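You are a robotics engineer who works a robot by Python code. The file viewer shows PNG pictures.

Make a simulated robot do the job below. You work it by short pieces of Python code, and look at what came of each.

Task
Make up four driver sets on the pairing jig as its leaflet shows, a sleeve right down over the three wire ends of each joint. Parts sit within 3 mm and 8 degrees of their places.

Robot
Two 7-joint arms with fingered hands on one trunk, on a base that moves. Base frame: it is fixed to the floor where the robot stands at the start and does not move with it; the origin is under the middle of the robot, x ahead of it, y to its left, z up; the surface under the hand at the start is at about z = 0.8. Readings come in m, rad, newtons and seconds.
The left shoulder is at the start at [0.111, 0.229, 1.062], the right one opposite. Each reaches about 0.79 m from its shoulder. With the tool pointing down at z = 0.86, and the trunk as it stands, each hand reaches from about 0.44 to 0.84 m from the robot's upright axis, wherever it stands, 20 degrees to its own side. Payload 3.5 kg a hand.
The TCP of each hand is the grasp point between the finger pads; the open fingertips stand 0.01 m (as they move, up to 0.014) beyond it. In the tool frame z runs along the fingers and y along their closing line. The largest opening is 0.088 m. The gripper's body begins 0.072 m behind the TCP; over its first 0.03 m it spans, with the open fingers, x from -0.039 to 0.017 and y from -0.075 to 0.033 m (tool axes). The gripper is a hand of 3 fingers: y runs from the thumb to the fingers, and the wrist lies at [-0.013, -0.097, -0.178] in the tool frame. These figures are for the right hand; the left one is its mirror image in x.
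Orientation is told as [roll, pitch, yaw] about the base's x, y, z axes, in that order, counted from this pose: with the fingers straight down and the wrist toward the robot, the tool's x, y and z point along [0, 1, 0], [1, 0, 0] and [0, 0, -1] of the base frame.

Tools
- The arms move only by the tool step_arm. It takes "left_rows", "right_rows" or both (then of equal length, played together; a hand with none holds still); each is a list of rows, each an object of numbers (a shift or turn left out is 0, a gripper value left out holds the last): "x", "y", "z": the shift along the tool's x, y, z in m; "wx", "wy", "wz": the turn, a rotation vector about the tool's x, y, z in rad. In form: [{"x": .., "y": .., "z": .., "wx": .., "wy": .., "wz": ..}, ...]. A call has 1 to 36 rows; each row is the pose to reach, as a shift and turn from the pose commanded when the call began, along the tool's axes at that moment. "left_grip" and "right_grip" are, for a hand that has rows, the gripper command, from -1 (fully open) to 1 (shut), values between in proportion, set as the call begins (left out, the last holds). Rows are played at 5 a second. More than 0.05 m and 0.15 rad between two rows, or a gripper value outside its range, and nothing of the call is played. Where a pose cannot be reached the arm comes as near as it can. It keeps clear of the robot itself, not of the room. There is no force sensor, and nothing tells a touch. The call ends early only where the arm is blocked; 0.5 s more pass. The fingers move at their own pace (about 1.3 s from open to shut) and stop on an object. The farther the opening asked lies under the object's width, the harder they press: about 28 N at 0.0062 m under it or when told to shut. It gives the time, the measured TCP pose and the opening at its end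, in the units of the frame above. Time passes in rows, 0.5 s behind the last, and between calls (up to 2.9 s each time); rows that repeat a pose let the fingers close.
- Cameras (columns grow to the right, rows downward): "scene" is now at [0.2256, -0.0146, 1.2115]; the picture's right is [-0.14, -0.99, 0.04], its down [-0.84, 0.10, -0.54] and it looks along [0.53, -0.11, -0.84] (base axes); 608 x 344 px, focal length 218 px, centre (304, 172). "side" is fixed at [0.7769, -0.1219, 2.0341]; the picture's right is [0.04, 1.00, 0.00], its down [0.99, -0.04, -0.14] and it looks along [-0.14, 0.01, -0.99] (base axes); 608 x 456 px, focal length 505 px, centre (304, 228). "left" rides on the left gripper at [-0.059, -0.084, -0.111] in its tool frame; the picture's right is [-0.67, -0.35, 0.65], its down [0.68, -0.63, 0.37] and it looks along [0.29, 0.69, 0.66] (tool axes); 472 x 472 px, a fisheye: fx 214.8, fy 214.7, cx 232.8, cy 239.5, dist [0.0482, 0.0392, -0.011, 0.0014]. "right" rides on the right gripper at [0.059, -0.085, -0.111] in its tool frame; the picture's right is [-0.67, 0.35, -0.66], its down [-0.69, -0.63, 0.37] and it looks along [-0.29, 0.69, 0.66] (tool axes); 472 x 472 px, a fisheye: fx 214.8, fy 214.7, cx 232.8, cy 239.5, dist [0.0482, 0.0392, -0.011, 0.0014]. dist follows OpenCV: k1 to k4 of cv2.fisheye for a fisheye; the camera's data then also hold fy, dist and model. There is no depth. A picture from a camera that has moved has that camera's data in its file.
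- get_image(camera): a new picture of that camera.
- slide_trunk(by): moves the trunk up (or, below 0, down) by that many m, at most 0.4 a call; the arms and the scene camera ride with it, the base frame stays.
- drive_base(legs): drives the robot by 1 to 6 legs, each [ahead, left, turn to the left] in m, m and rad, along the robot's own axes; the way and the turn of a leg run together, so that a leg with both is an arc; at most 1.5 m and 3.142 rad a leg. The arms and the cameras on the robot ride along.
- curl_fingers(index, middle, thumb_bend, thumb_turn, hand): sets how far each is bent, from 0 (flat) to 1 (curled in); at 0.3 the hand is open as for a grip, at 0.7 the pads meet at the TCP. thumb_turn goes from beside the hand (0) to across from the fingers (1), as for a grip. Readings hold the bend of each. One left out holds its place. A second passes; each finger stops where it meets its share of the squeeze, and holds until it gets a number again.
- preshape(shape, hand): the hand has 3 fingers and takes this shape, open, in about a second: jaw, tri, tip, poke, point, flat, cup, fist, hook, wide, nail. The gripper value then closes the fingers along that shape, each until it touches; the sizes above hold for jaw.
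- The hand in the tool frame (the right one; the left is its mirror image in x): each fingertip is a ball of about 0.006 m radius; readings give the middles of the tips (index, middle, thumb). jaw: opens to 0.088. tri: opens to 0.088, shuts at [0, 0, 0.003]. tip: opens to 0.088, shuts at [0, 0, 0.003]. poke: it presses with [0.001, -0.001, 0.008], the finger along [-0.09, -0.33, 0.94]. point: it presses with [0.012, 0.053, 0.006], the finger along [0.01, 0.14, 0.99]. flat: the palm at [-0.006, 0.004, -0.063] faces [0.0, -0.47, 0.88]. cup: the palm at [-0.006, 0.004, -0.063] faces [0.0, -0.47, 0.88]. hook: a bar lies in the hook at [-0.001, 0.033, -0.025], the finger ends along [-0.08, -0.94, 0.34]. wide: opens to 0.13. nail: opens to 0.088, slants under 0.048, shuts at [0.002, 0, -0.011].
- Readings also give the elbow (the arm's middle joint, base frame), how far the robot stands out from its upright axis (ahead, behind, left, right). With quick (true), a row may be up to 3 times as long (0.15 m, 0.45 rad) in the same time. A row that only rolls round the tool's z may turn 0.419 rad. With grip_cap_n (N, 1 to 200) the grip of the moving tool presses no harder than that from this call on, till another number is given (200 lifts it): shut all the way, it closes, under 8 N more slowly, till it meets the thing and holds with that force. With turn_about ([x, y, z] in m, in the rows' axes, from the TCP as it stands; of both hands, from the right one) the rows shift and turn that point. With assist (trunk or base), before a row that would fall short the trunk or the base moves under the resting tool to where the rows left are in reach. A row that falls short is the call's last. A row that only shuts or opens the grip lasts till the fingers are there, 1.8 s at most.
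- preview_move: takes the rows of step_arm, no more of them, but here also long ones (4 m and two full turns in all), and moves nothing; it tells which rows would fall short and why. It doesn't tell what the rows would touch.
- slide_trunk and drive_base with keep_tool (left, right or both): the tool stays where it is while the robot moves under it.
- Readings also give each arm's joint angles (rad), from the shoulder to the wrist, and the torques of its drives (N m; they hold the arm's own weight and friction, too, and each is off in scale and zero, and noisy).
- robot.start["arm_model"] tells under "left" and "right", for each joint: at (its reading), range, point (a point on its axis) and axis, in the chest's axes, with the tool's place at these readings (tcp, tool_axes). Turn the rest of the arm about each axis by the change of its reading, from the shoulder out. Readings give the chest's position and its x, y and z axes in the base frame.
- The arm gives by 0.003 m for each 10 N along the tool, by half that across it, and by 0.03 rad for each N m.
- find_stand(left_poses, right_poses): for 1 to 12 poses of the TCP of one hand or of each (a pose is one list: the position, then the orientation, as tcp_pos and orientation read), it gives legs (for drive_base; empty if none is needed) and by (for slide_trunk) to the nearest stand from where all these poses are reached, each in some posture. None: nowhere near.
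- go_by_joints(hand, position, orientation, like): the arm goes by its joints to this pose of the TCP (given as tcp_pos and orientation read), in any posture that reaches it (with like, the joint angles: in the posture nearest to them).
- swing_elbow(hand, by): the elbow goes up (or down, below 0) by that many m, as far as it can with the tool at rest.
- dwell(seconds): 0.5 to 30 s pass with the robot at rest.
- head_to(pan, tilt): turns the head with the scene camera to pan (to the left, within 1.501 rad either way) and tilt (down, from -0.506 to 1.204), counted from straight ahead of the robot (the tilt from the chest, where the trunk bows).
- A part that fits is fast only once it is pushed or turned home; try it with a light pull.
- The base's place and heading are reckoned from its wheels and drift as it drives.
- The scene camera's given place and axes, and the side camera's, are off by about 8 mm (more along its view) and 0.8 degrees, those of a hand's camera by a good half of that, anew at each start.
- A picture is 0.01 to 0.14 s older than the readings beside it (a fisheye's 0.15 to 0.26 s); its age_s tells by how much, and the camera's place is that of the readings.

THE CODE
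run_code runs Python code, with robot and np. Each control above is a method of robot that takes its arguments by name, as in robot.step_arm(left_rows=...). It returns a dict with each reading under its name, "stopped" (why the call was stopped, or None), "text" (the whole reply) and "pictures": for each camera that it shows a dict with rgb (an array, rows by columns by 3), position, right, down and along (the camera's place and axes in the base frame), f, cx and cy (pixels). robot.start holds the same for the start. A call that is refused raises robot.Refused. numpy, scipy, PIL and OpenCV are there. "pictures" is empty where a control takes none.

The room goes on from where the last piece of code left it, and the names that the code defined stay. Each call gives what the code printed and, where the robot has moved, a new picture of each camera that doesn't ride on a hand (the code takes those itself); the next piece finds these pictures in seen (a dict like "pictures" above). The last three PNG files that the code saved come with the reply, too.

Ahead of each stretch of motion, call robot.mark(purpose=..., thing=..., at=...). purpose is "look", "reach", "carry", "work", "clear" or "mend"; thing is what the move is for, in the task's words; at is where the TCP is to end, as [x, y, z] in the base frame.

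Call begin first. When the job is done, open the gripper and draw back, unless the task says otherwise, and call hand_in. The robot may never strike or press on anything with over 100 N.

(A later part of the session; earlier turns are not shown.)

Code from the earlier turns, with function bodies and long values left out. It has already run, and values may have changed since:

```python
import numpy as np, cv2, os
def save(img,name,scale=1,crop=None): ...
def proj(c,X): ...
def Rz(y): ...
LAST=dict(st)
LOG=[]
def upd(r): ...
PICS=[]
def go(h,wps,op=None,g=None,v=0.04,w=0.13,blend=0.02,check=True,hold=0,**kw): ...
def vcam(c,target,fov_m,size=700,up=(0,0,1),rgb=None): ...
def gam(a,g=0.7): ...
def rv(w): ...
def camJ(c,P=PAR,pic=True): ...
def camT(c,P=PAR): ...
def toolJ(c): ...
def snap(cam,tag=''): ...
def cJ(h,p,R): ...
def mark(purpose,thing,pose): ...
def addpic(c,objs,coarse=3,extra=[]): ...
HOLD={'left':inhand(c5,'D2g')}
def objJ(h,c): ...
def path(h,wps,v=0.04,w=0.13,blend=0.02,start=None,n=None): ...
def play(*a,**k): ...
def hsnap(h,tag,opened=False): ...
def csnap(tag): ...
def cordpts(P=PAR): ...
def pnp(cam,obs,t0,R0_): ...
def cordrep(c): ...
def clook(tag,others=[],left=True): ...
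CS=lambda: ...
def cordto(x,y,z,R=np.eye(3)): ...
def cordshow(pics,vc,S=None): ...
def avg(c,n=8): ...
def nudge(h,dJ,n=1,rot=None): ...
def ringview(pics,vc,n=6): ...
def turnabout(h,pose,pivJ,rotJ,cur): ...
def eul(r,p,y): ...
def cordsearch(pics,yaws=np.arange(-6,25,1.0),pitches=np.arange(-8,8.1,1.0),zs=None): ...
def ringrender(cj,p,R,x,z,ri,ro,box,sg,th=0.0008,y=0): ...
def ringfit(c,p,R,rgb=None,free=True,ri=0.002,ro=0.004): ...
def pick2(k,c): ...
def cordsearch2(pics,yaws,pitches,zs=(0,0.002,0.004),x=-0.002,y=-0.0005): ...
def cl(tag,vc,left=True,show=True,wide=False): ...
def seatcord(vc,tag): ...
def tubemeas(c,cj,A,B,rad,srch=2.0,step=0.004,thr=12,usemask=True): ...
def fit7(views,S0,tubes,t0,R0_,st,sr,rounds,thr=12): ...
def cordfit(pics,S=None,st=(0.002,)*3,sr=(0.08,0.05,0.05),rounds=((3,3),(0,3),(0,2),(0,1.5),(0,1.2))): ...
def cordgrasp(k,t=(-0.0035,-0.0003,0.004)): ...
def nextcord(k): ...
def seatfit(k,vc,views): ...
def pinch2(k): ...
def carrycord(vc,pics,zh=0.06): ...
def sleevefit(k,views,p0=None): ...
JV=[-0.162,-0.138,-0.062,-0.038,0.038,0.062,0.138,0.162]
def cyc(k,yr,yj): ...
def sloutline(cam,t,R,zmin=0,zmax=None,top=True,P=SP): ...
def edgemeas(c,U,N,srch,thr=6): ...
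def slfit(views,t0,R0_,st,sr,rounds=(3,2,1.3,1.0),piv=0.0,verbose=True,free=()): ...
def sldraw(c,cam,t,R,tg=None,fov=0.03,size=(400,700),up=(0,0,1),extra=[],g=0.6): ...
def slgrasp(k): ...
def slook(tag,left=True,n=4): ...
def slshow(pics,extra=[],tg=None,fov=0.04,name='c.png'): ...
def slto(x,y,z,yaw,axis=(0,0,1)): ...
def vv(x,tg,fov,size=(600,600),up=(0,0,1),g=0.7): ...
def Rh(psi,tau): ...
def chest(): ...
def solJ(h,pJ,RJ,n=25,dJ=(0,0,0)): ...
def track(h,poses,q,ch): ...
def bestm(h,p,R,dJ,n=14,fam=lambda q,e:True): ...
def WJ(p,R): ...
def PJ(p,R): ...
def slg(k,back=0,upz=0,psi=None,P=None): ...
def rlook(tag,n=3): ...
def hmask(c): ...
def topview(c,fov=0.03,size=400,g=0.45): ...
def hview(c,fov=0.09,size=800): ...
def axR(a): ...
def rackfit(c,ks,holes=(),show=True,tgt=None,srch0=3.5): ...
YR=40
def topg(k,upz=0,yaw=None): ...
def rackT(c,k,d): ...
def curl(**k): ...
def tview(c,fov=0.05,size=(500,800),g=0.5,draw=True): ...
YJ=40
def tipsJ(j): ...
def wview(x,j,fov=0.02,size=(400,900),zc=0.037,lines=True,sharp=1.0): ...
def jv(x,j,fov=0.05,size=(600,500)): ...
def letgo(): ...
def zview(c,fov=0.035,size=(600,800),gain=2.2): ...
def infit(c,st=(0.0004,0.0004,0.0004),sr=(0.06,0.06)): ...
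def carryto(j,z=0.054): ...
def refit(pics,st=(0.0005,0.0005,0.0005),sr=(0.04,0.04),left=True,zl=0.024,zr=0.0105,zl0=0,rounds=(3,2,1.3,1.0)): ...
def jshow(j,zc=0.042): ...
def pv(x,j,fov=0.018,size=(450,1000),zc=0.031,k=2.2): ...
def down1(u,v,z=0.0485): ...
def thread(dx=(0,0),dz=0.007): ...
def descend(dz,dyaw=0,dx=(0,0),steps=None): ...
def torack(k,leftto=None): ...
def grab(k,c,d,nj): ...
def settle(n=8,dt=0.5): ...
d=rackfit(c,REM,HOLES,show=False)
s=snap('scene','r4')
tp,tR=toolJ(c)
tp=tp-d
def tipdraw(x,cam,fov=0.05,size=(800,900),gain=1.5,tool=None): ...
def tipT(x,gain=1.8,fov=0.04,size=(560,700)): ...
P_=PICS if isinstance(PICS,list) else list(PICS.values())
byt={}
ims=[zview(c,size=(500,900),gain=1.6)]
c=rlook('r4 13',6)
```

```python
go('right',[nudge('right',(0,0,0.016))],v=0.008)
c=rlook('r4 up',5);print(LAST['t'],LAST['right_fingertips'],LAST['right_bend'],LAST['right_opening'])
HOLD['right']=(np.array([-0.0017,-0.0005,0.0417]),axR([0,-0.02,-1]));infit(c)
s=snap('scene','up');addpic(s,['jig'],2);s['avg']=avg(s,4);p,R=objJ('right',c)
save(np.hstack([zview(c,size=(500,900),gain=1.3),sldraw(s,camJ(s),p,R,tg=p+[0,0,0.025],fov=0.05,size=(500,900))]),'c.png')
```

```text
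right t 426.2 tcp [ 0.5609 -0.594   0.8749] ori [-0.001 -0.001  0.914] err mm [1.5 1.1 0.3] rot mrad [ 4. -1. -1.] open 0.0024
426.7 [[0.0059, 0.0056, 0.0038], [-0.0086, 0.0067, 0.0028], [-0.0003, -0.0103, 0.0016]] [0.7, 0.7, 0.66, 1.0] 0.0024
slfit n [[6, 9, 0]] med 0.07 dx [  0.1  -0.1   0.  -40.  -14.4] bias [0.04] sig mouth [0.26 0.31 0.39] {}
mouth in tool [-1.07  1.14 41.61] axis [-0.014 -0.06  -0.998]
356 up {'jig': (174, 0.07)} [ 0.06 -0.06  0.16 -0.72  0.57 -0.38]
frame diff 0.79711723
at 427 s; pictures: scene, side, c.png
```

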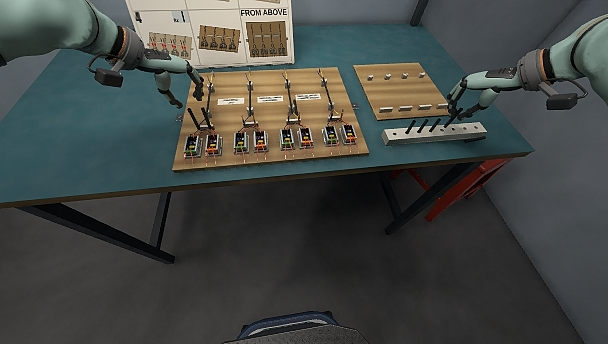

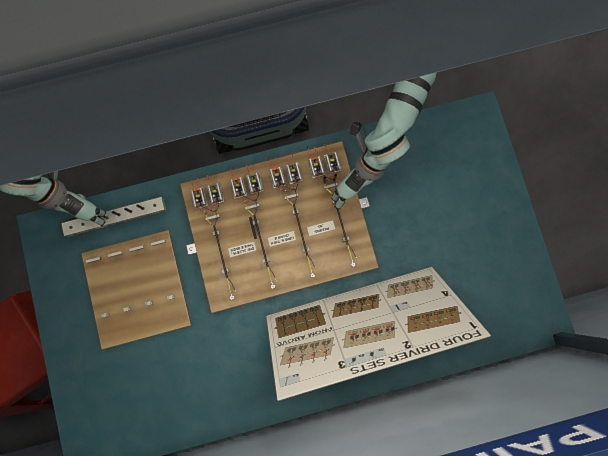

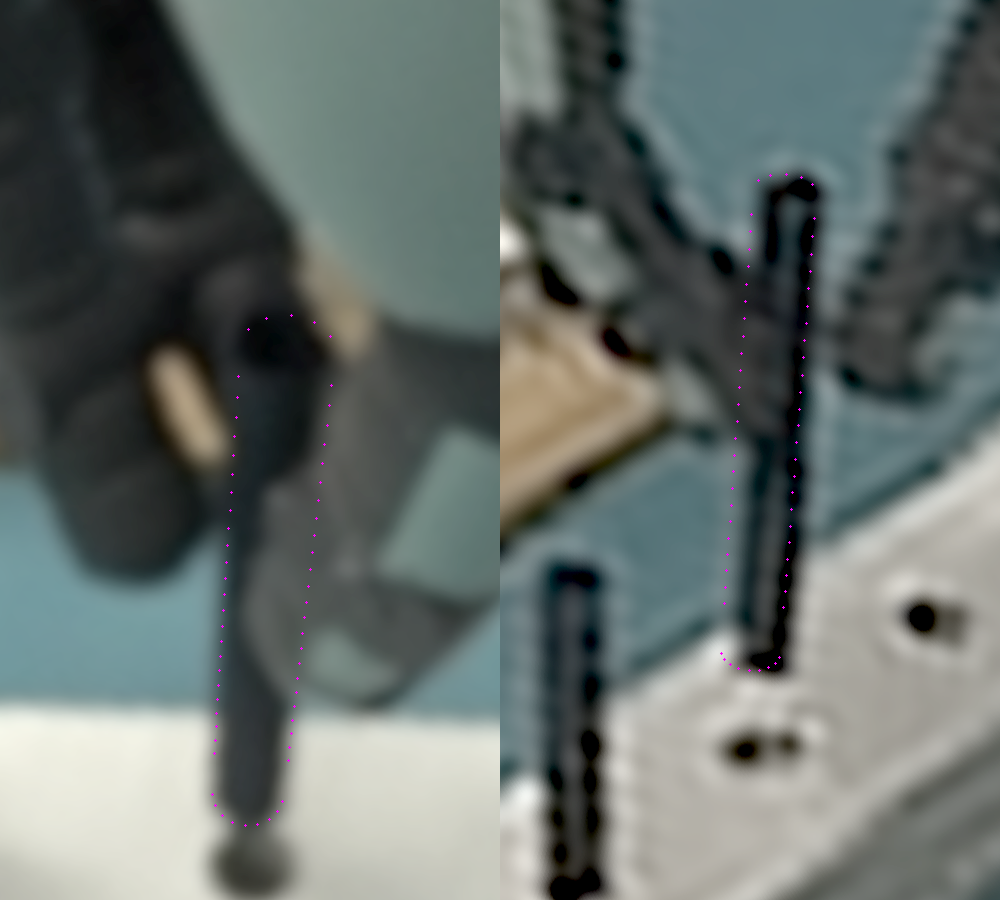

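```python
r=carryto(4)
pics=slook('s4a',n=6);t,Rr=refit(pics,st=(0.0008,0.0008,0.001));jshow(4)
```

```text
[(-125, -397, 39), (-120, -387, 63), (-116, -354, 64), (-112, -321, 65), (-108, -288, 66), (-104, -254, 66), (-100, -221, 67), (-96, -188, 68), (-93, -155, 68), (-90, -121, 67), (-87, -88, 66), (-85, -55, 65), (-82, -22, 65), (-79, 12, 64), (-72, 34, 58), (-70, 39, 55), (-70, 39, 52)]
right t 431.1 tcp [ 0.5248 -0.1532  0.9051] ori [-0.014  0.058  0.912] err mm [ 3.3 -0.5  1.3] rot mrad [ 5.  0. -0.] open 0.0013
357 s4a {'jig': (191, 0.12)} [-1.54 -0.89 -0.51  0.3  -0.46  0.54]
offset mm [-1.7  1.4 -1.5] mrad [-6.9  1.4 -1.5]
358 s4a {'jig': (170, 0.08)} [ 0.12 -0.02  0.24 -0.62  0.64 -0.59]
359 s4a {'jig': (201, 0.13)} [-0.15 -1.68 -0.1  -0.03  0.21  1.09]
[[0.0059, 0.0056, 0.0038], [-0.0086, 0.0067, 0.0028], [-0.0004, -0.0092, 0.0032]] 0.0013 [-69.1  40.   95. ]
slfit n [[6, 9, 0], [19, 9, 0]] med 0.08 dx [-0.8 -0.9 -1.3 20.8  4.7] bias [0.08 0.08] sig mouth [0.15 0.14 0.22] {}
mouth J [-68.15  37.33  52.19] axis [0.01  0.014 1.   ] in tool [-2.05  1.37 42.88]
at 432 s; pictures: scene, side, c.png
```

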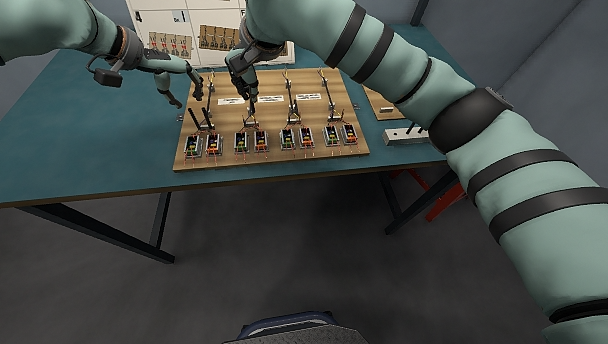

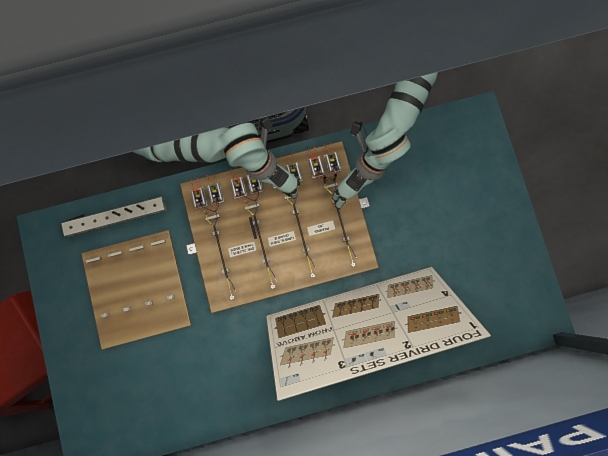

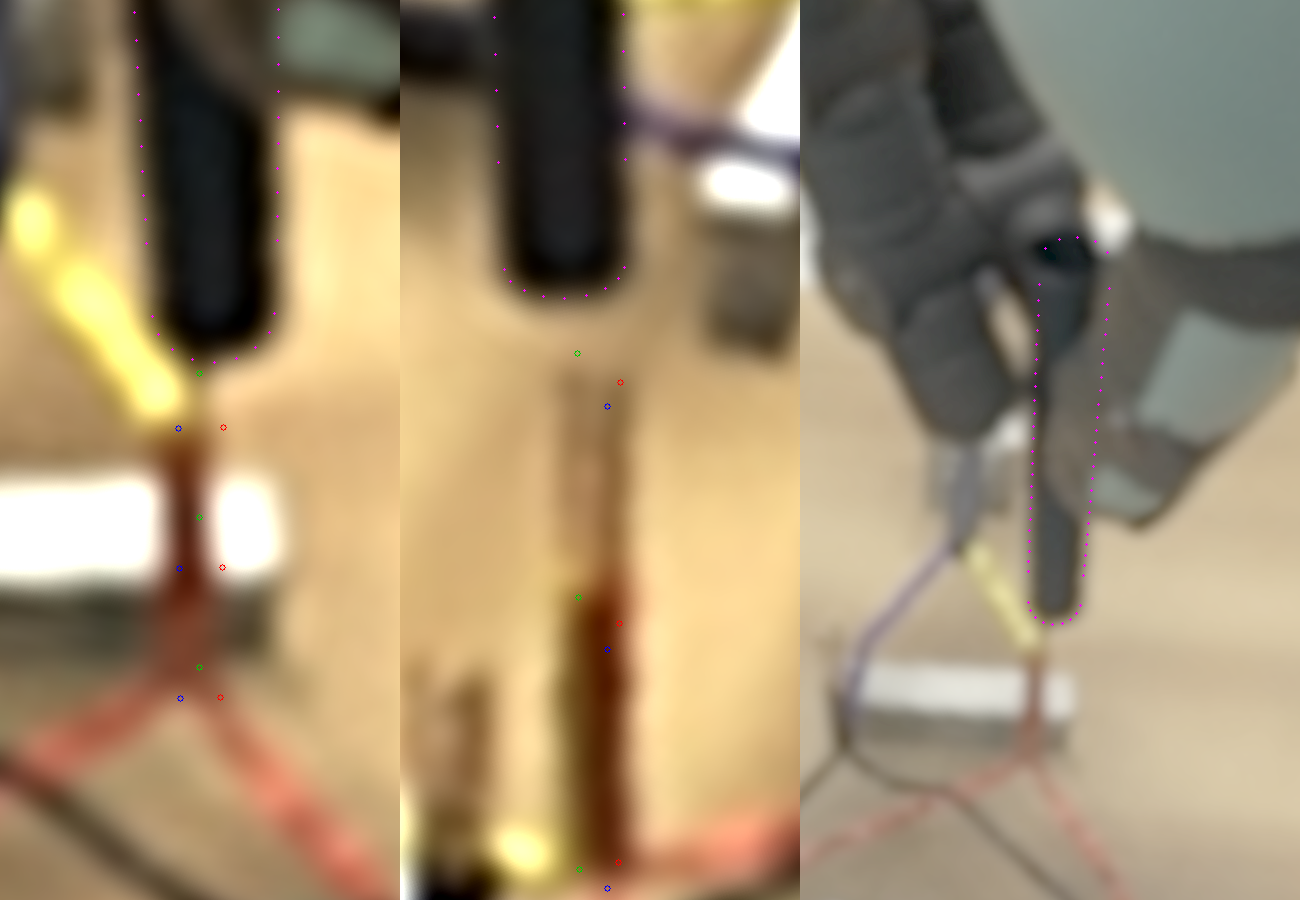

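```python
def down1(u,v,z=0.0485):
    z0=objJ('right',pics[0])[0][2];zm=min(z+0.003,z0-0.0008)
    E=slto(u,v,z,YJ);play({'right':path('right',[slto(u,v,zm,YJ)],n=2)+[slto(u,v,z+0.001,YJ),E]})
down1(-0.0702,0.0386)
pics=slook('s4b',n=6);t,Rr=refit(pics);jshow(4)
```

```text
right t 432.8 tcp [ 0.5208 -0.1542  0.9018] ori [-0.016  0.045  0.912] err mm [ 1.9 -1.6  1.6] rot mrad [-1. -3. -1.] open 0.0001
360 s4b {'jig': (193, 0.11)} [-0.59 -0.86 -0.27  1.05  0.12  0.75]
offset mm [-1.6  1.9 -2.1] mrad [0.2 2.2 0.1]
361 s4b {'jig': (163, 0.08)} [ 0.13 -0.    0.26 -0.65  0.71 -0.59]
362 s4b {'jig': (204, 0.14)} [-0.07 -1.69 -0.03 -0.04  0.45  1.09]
[[0.005, 0.0071, 0.004], [-0.0084, 0.0062, 0.0033], [0.0001, -0.006, 0.003]] 0.0001 [-71.8  40.2  92. ]
slfit n [[6, 9, 0], [20, 9, 0]] med 0.18 dx [-0.3 -1.  -0.2 77.9  9. ] bias [0.15 0.04] sig mouth [0.16 0.14 0.22] {}
mouth J [-71.68  35.98  49.08] axis [0.055 0.064 0.996] in tool [-2.68 -0.72 43.03]
at 433 s; pictures: scene, side, c.png
```

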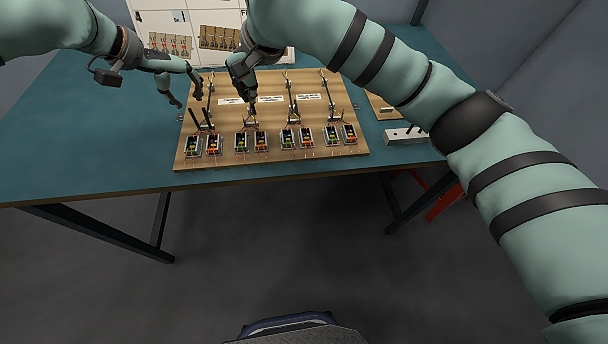

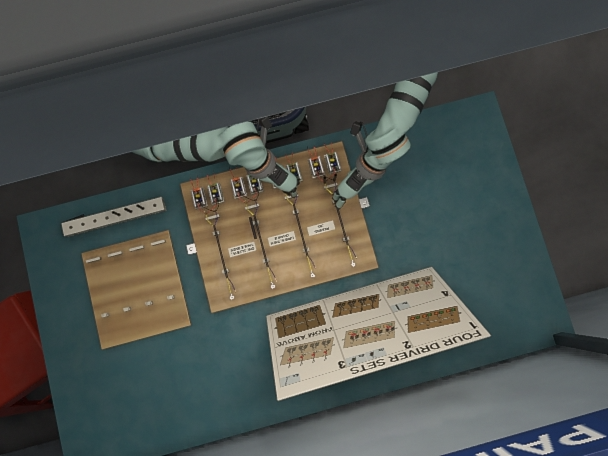

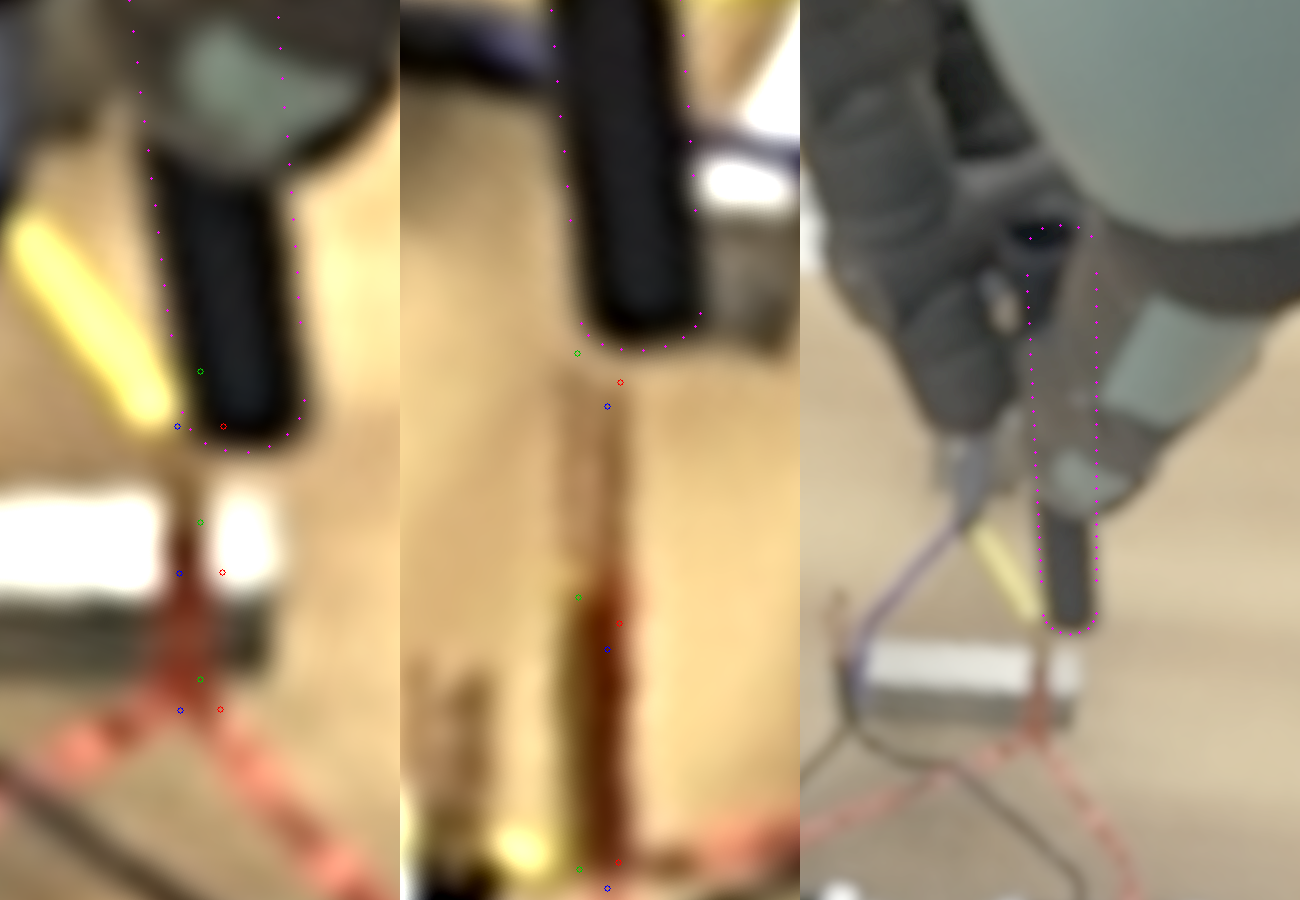

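```python
upd(robot.dwell(seconds=1.0))
pics=slook('s4b2',n=6);t,Rr=refit(pics,st=(0.002,0.002,0.001),sr=(0.08,0.08));t,Rr=refit(pics,st=(0.001,0.001,0.0005),sr=(0.04,0.04));jshow(4)
```

```text
363 s4b2 {'jig': (192, 0.1)} [-0.63 -0.84 -0.24  1.17 -0.05  0.71]
offset mm [-1.6  1.8 -2.1] mrad [0.1 2.4 0.1]
364 s4b2 {'jig': (163, 0.08)} [ 0.13  0.01  0.26 -0.63  0.72 -0.56]
365 s4b2 {'jig': (206, 0.14)} [-0.08 -1.71  0.02  0.19  0.28  1.07]
[[0.005, 0.0071, 0.004], [-0.0084, 0.0062, 0.0033], [0.0001, -0.006, 0.003]] 0.0001 [-71.8  40.2  92. ]
slfit n [[6, 9, 0], [20, 9, 0]] med 0.1 dx [ 0.5 -1.1 -0.1 37.2 16.3] bias [0.02 0.09] sig mouth [0.16 0.17 0.23] {}
mouth J [-71.88  35.72  49.07] axis [0.072 0.1   0.992] in tool [-2.78 -1.07 43.11]
slfit n [[6, 9, 0], [20, 9, 0]] med 0.1 dx [ 0.1 -0.1 -0.   2.3  4.1] bias [0.01 0.09] sig mouth [0.15 0.15 0.21] {}
mouth J [-71.88  35.69  49.07] axis [0.072 0.105 0.992] in tool [-2.8  -1.09 43.11]
at 434 s; pictures: scene, side, c.png
```

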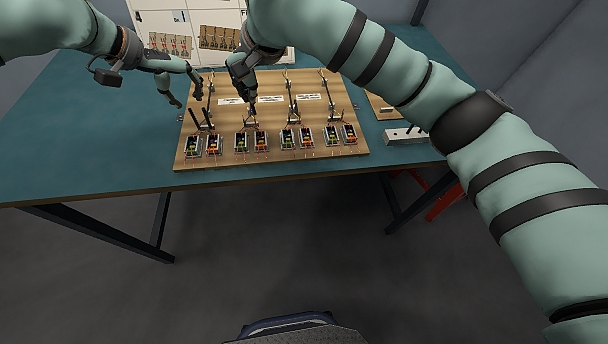

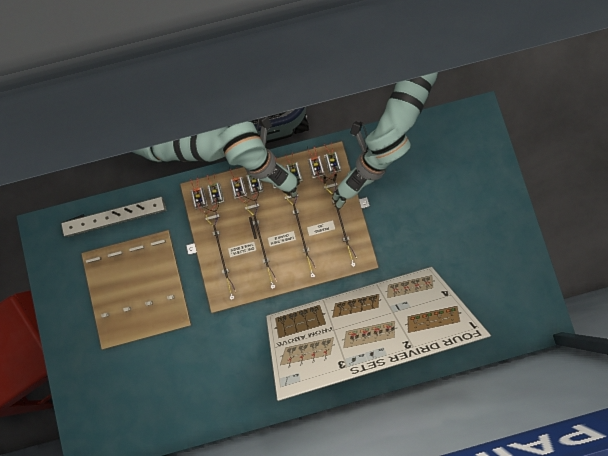

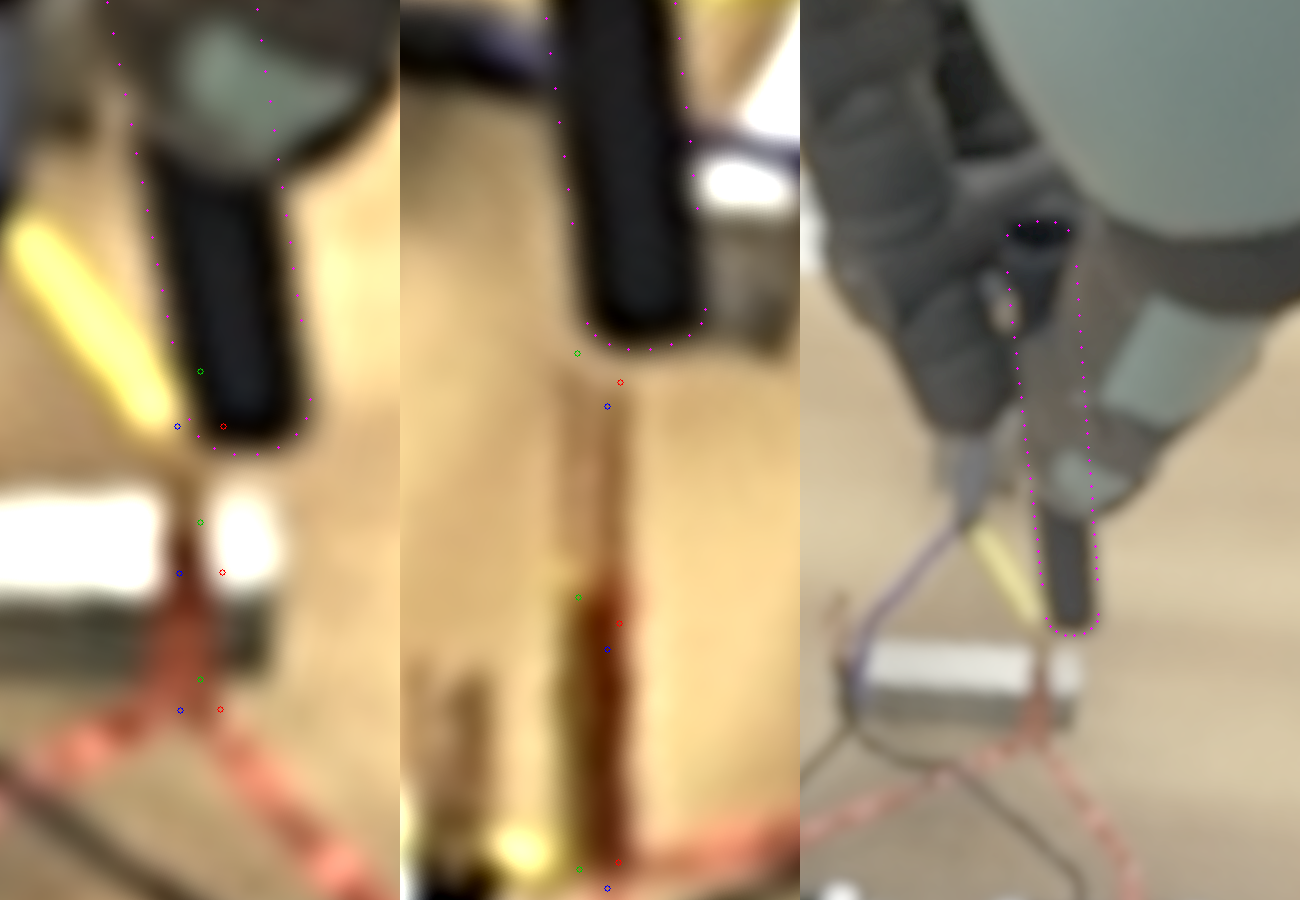

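```python
E=slto(-0.0702,0.0386,0.0487,YJ);play({'right':path('right',[slto(-0.0702,0.0386,0.0497,YJ)],n=4)+[E]})
pics=slook('s4b3',n=6);t,Rr=refit(pics);jshow(4)
```

```text
right t 435.8 tcp [ 0.5197 -0.1553  0.9027] ori [ 0.023 -0.076  0.912] err mm [ 1.8 -0.8  2.8] rot mrad [ 0.  1. -3.] open 0.0001
366 s4b3 {'jig': (191, 0.1)} [-0.24 -0.86 -1.23  1.12 -0.16  0.08]
offset mm [-1.3  1.4 -1.6] mrad [ 0.1 -0.1  2. ]
367 s4b3 {'jig': (150, 0.08)} [ 0.16 -0.02  0.22 -0.58  0.59 -0.5 ]
368 s4b3 {'jig': (203, 0.14)} [-0.07 -1.63 -0.04 -0.21  0.54  1.13]
[[0.005, 0.0071, 0.004], [-0.0084, 0.0062, 0.0033], [-0.0005, -0.0059, 0.003]] 0.0001 [-73.4  39.1  91.3]
slfit n [[6, 9, 0], [18, 9, 0]] med 0.06 dx [-0.1  0.1 -0.1  1.8 -0.7] bias [-0.01  0.08] sig mouth [0.14 0.13 0.2 ] {}
mouth J [-70.57  39.02  48.05] axis [0.004 0.    1.   ] in tool [-2.84 -1.24 43.22]
at 436 s; pictures: scene, side, c.png
```

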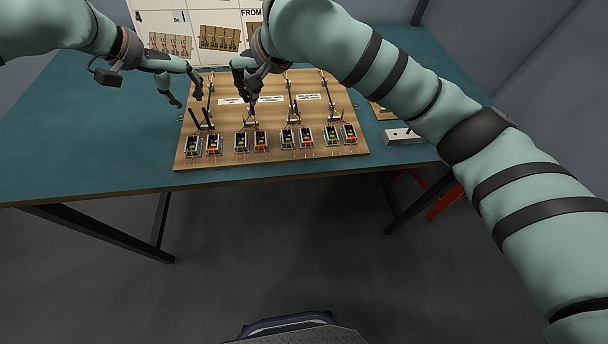

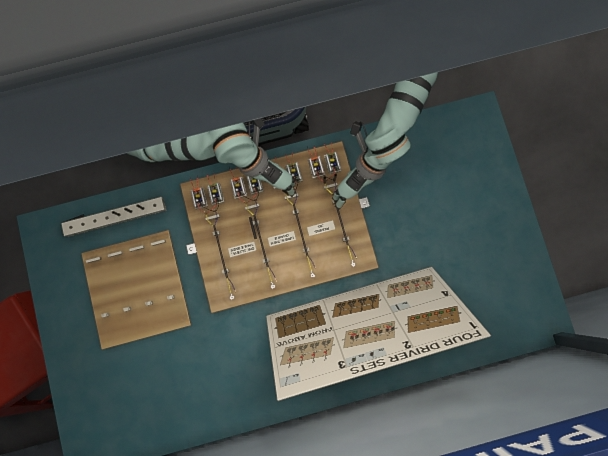

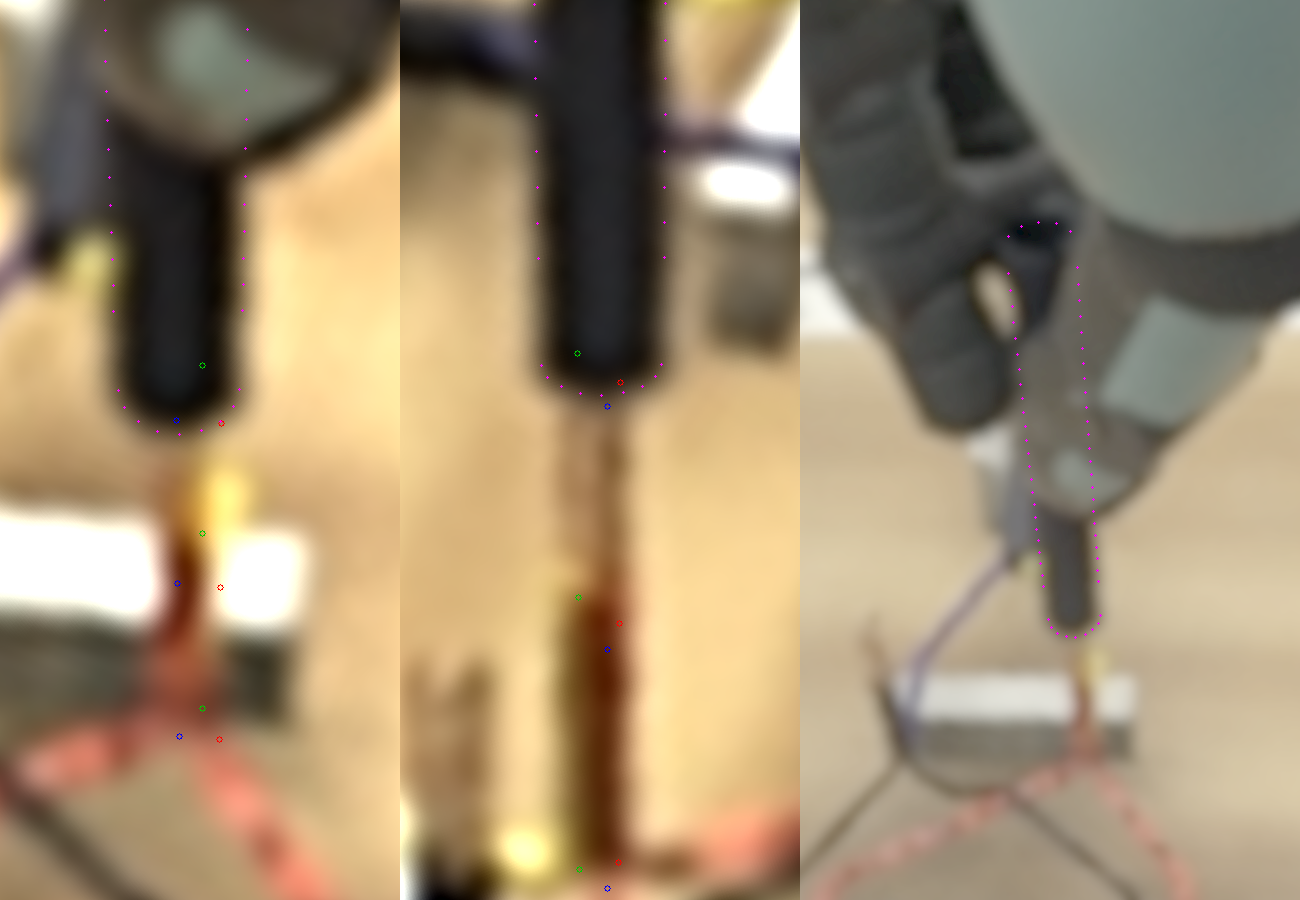

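```python
mark('work','sleeve down over the three wire ends',slto(-0.0702,0.0386,0.0155,YJ))
thread((0.0003,-0.0003),0.0065)
pics=slook('s4c',n=5);t,Rr=refit(pics);jshow(4,0.04)
```

```text
right t 437.4 tcp [ 0.5196 -0.156   0.8957] ori [ 0.022 -0.074  0.912] err mm [ 1.3 -1.3  2.3] rot mrad [-2.  2. -3.] open 0.0001
369 s4c {'jig': (191, 0.11)} [-0.31 -0.63 -1.23  0.72 -0.19 -0.64]
offset mm [-1.   1.7 -1.8] mrad [-0.2 -0.2  1.8]
370 s4c {'jig': (144, 0.09)} [ 0.19 -0.02  0.27 -0.61  0.76 -0.48]
371 s4c {'jig': (201, 0.13)} [-0.14 -1.74 -0.04  0.25  0.17  1.03]
[[0.005, 0.0071, 0.004], [-0.0094, 0.0074, 0.0036], [-0.0005, -0.0059, 0.003]] 0.0001 [-73.4  38.6  85. ]
slfit n [[6, 9, 0], [18, 9, 0]] med 0.09 dx [-0.1 -0.1  0.1  0.4 -4.7] bias [0.03 0.1 ] sig mouth [0.15 0.13 0.21] {}
mouth J [-70.6   38.56  41.8 ] axis [ 0.008 -0.004  1.   ] in tool [-2.75 -1.18 43.15]
at 438 s; pictures: scene, side, c.png
```

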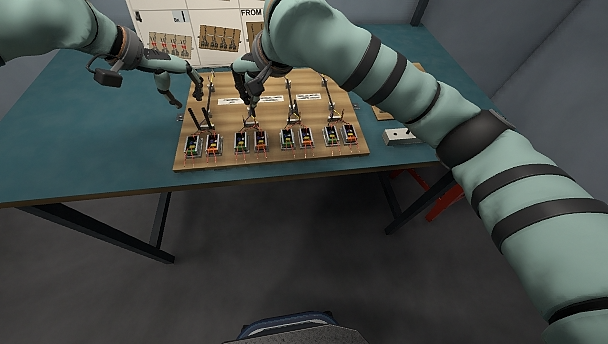

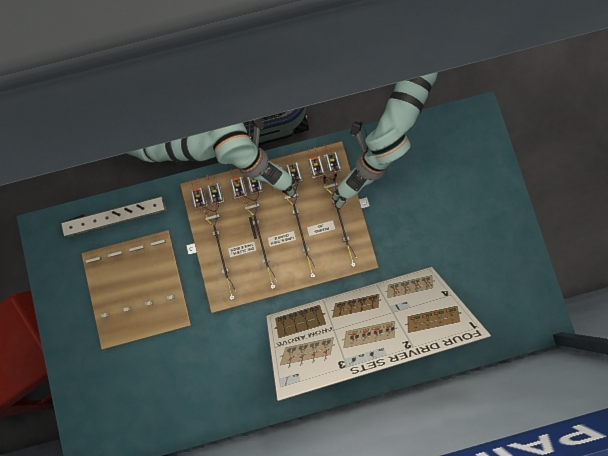

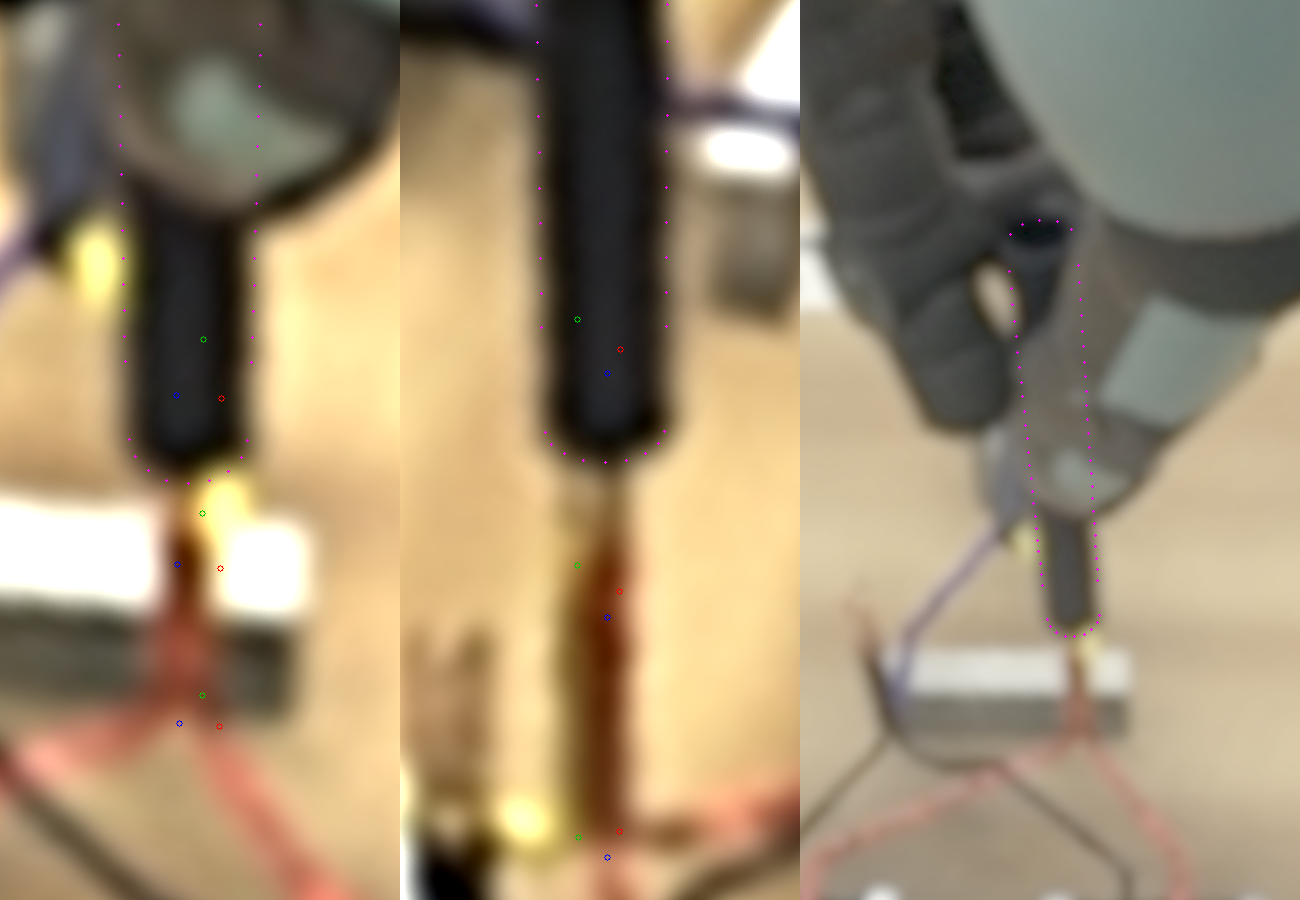

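```python
descend(0.0268,dx=(0.0003,0.0002))
pics=slook('s4e',n=5);t,Rr=refit(pics,zl=0.02,st=(0.0005,0.0005,0.0008));jshow(4,0.025)
```

```text
right t 440.0 tcp [ 0.5198 -0.1546  0.8688] ori [ 0.023 -0.076  0.913] err mm [ 1.3 -0.1  2.2] rot mrad [ 0.  1. -2.] open 0.0001
372 s4e {'jig': (188, 0.1)} [-0.25 -1.19 -0.34 -0.33 -0.33 -0.33]
offset mm [-1.   1.4 -2.3] mrad [-0.3  0.1  2. ]
373 s4e {'jig': (132, 0.08)} [ 0.27 -0.03  0.22 -0.51  0.76 -0.44]
374 s4e {'jig': (194, 0.12)} [-0.11 -1.68 -0.04  0.23  0.24  1.01]
[[0.005, 0.0071, 0.004], [-0.0094, 0.0074, 0.0036], [-0.0005, -0.0059, 0.003]] 0.0001 [-73.1  39.1  58.7]
slfit n [[6, 8, 0], [16, 9, 0]] med 0.1 dx [-0.1  0.1  0.2  2.2 -5.1] bias [ 0.04 -0.01] sig mouth [0.16 0.16 0.25] {}
mouth J [-70.54  39.09  15.71] axis [ 0.012 -0.006  1.   ] in tool [-2.61 -1.36 42.95]
at 441 s; pictures: scene, side, c.png
```

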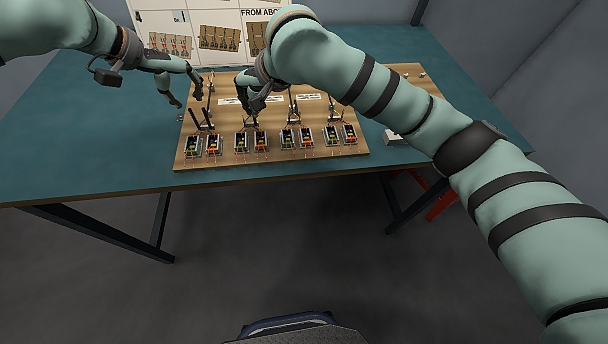

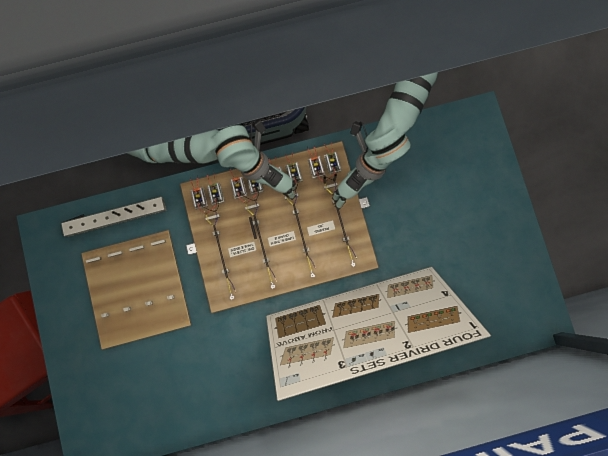

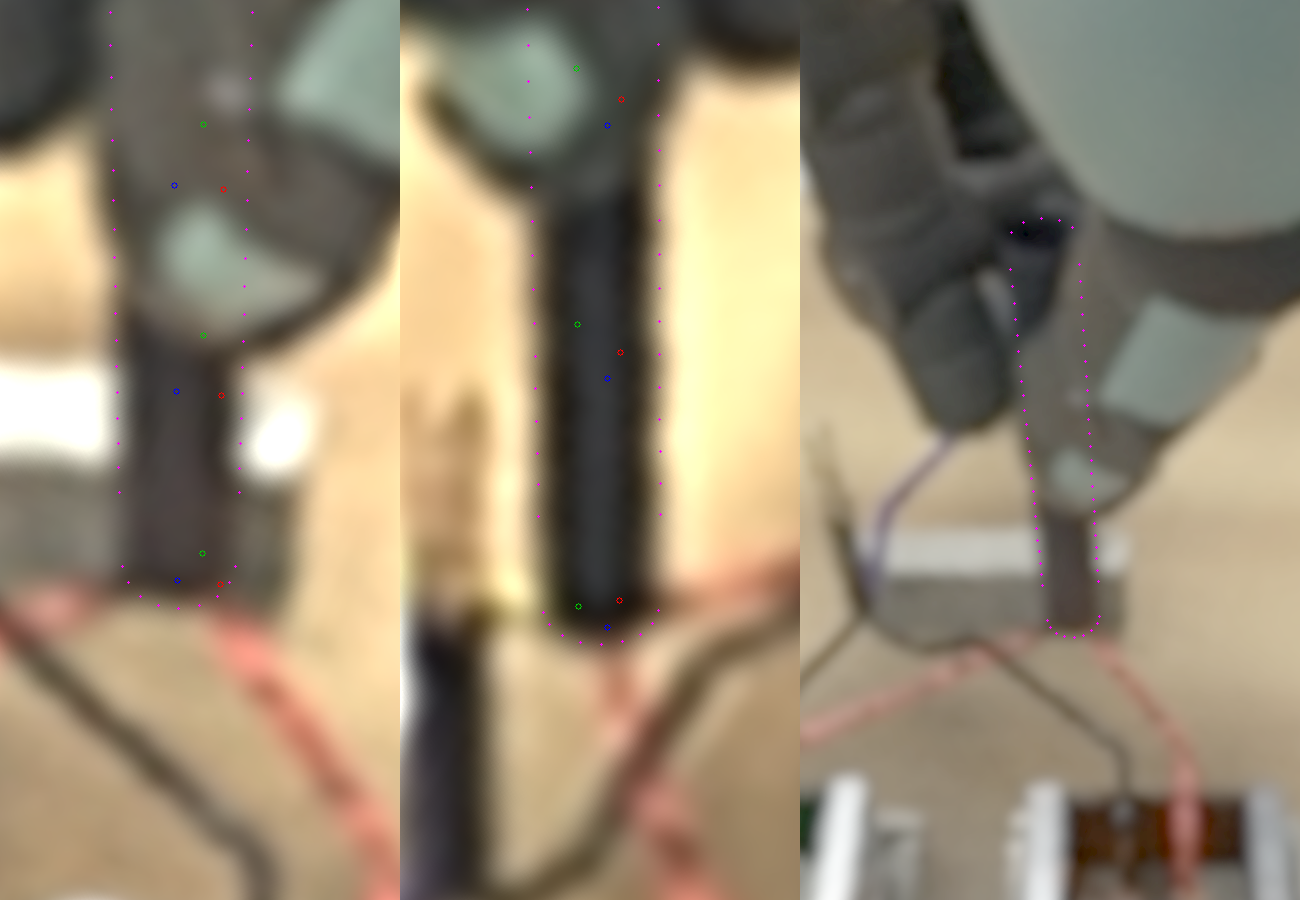

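```python
REM=[3,2,1];HOLES=[4,5,6,7,0];OFFJ=(np.array([-0.0012,0.0015,-0.002]),rv(np.array([-0.002,0.0005,0.0])))
r=torack(3)
c=rlook('r3 hover',4);hmask(c);d=rackfit(c,REM,HOLES);rackT(c,3,d);print(LAST['right_fingertips'])
```

```text
right t 441.2 tcp [ 0.5199 -0.1547  0.8688] ori [ 0.022 -0.074  0.912] err mm [ 1.4 -0.2  2.2] rot mrad [-2.  2. -3.] open 0.0007
[(-74, 41, 62), (-74, 41, 74), (-74, 41, 88), (-82, 23, 93), (-91, -15, 96), (-95, -55, 94), (-100, -95, 93), (-104, -135, 91), (-108, -175, 90), (-113, -215, 88), (-117, -255, 86), (-121, -295, 85), (-126, -335, 83), (-129, -361, 74), (-130, -369, 64), (-130, -369, 53), (-130, -369, 45), (-130, -369, 42)]
right t 445.7 tcp [ 0.5535 -0.5669  0.8525] ori [-0.002  0.002  0.915] err mm [ 1.5 -0.6 -0.1] rot mrad [1. 2. 2.] open 0.0111
rackfit n 136 165 med 0.08 shift [0.53 0.37 0.03] rot [-1.9 -0.9  0.5] bias [0.01 0.05] sig [0.15 0.13 0.17]
top in tool [-2.4  2.1 -6.6] axis [-0.002 -0.001 -1.   ]
[[0.0056, 0.013, 0.0045], [-0.0094, 0.0132, 0.0037], [0.0001, -0.0145, 0.0034]]
at 446 s; pictures: scene, side, c.png
```

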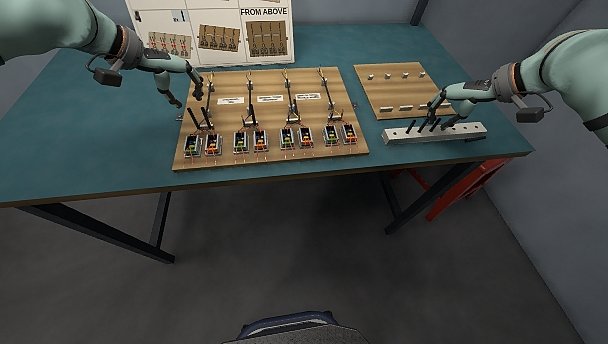

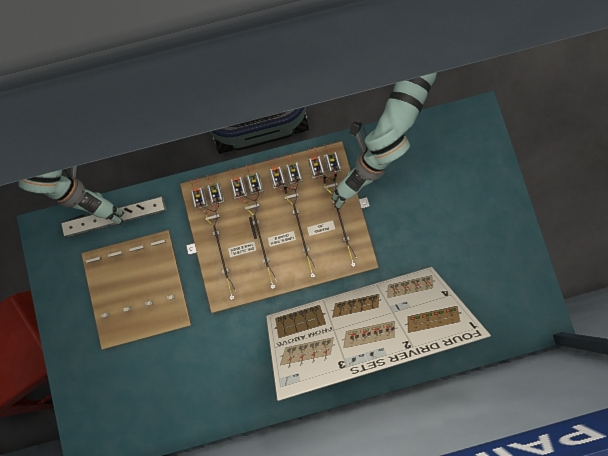

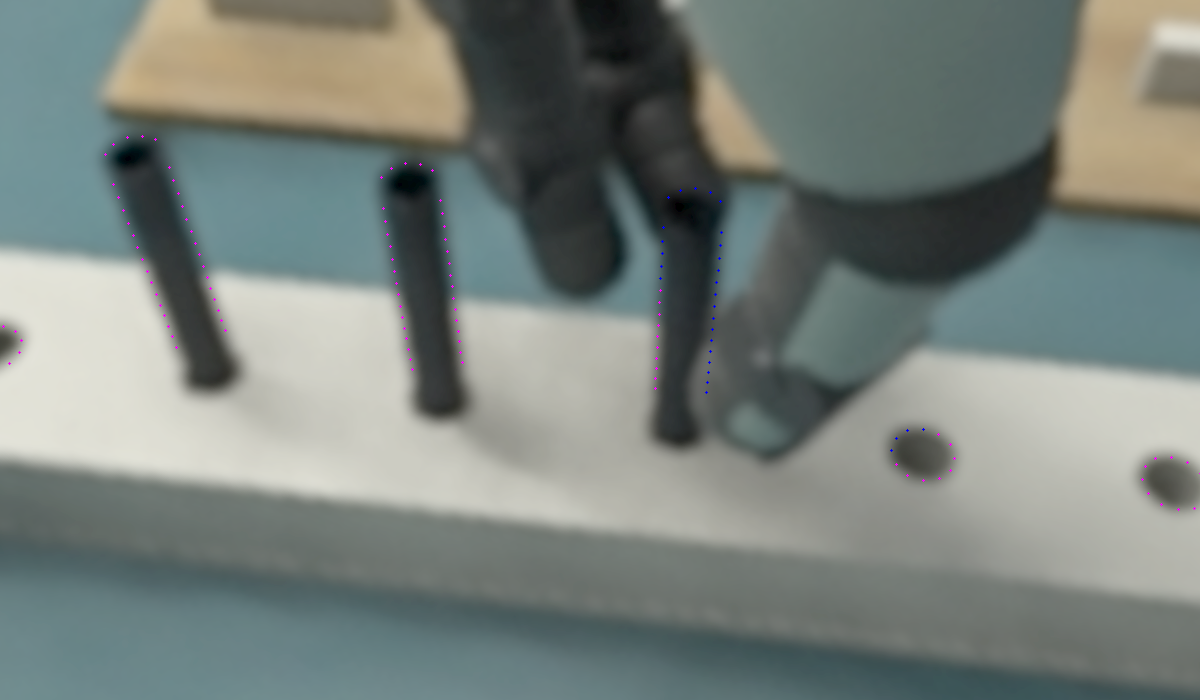

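```python
l=hsnap('left','s4 free');addpic(l,['jig'],2);l['avg']=avg(l,6);s=snap('scene','s4 free');addpic(s,['jig'],2);s['avg']=avg(s,6)
def seated(x,j,fov=0.05,size=(500,900)):
    cam=camJ(x);v=vcam(cam,np.array([-0.0702,JV[j],0.04]),fov,size,up=(0,0,1),rgb=x['avg']);im=np.ascontiguousarray(gam(np.clip(v['rgb'],0,255).astype(np.uint8),0.7))
    for u in proj(v,sloutline(cam,np.array([-0.0702,JV[j],0.0154]),np.eye(3))[0]): cv2.circle(im,tuple(np.round(u).astype(int)),1,(255,0,255),-1)
    return im
save(np.hstack([seated(l,4),seated(s,4),seated(l,6)]),'c.png')
print([ (k,LOG[-k]['t'],LOG[-k].get('right_fingertips')) for k in range(1,5)] if isinstance(LOG[-1],dict) else LOG[-3:])
```

```text
376 s4 free {'jig': (214, 0.13)} [-0.03  0.11 -0.05 -0.49 -0.23  1.09]
frame diff 6.118125
377 s4 free {'jig': (175, 0.1)} [ 0.16  0.02  0.28 -0.85  0.72 -0.43]
frame diff 0.7961865
[(1, 446.2, [[0.0056, 0.013, 0.0045], [-0.0094, 0.0132, 0.0037], [0.0001, -0.0145, 0.0034]]), (2, 445.7, [[0.0056, 0.013, 0.0045], [-0.0094, 0.0132, 0.0037], [0.0001, -0.0145, 0.0034]]), (3, 441.2, [[0.0047, 0.0083, 0.004], [-0.0096, 0.0087, 0.0046], [-0.0001, -0.0074, 0.0034]]), (4, 440.5, [[0.005, 0.0071, 0.004], [-0.0094, 0.0074, 0.0036], [-0.0005, -0.0059, 0.003]])]
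at 446 s; pictures: c.png
```

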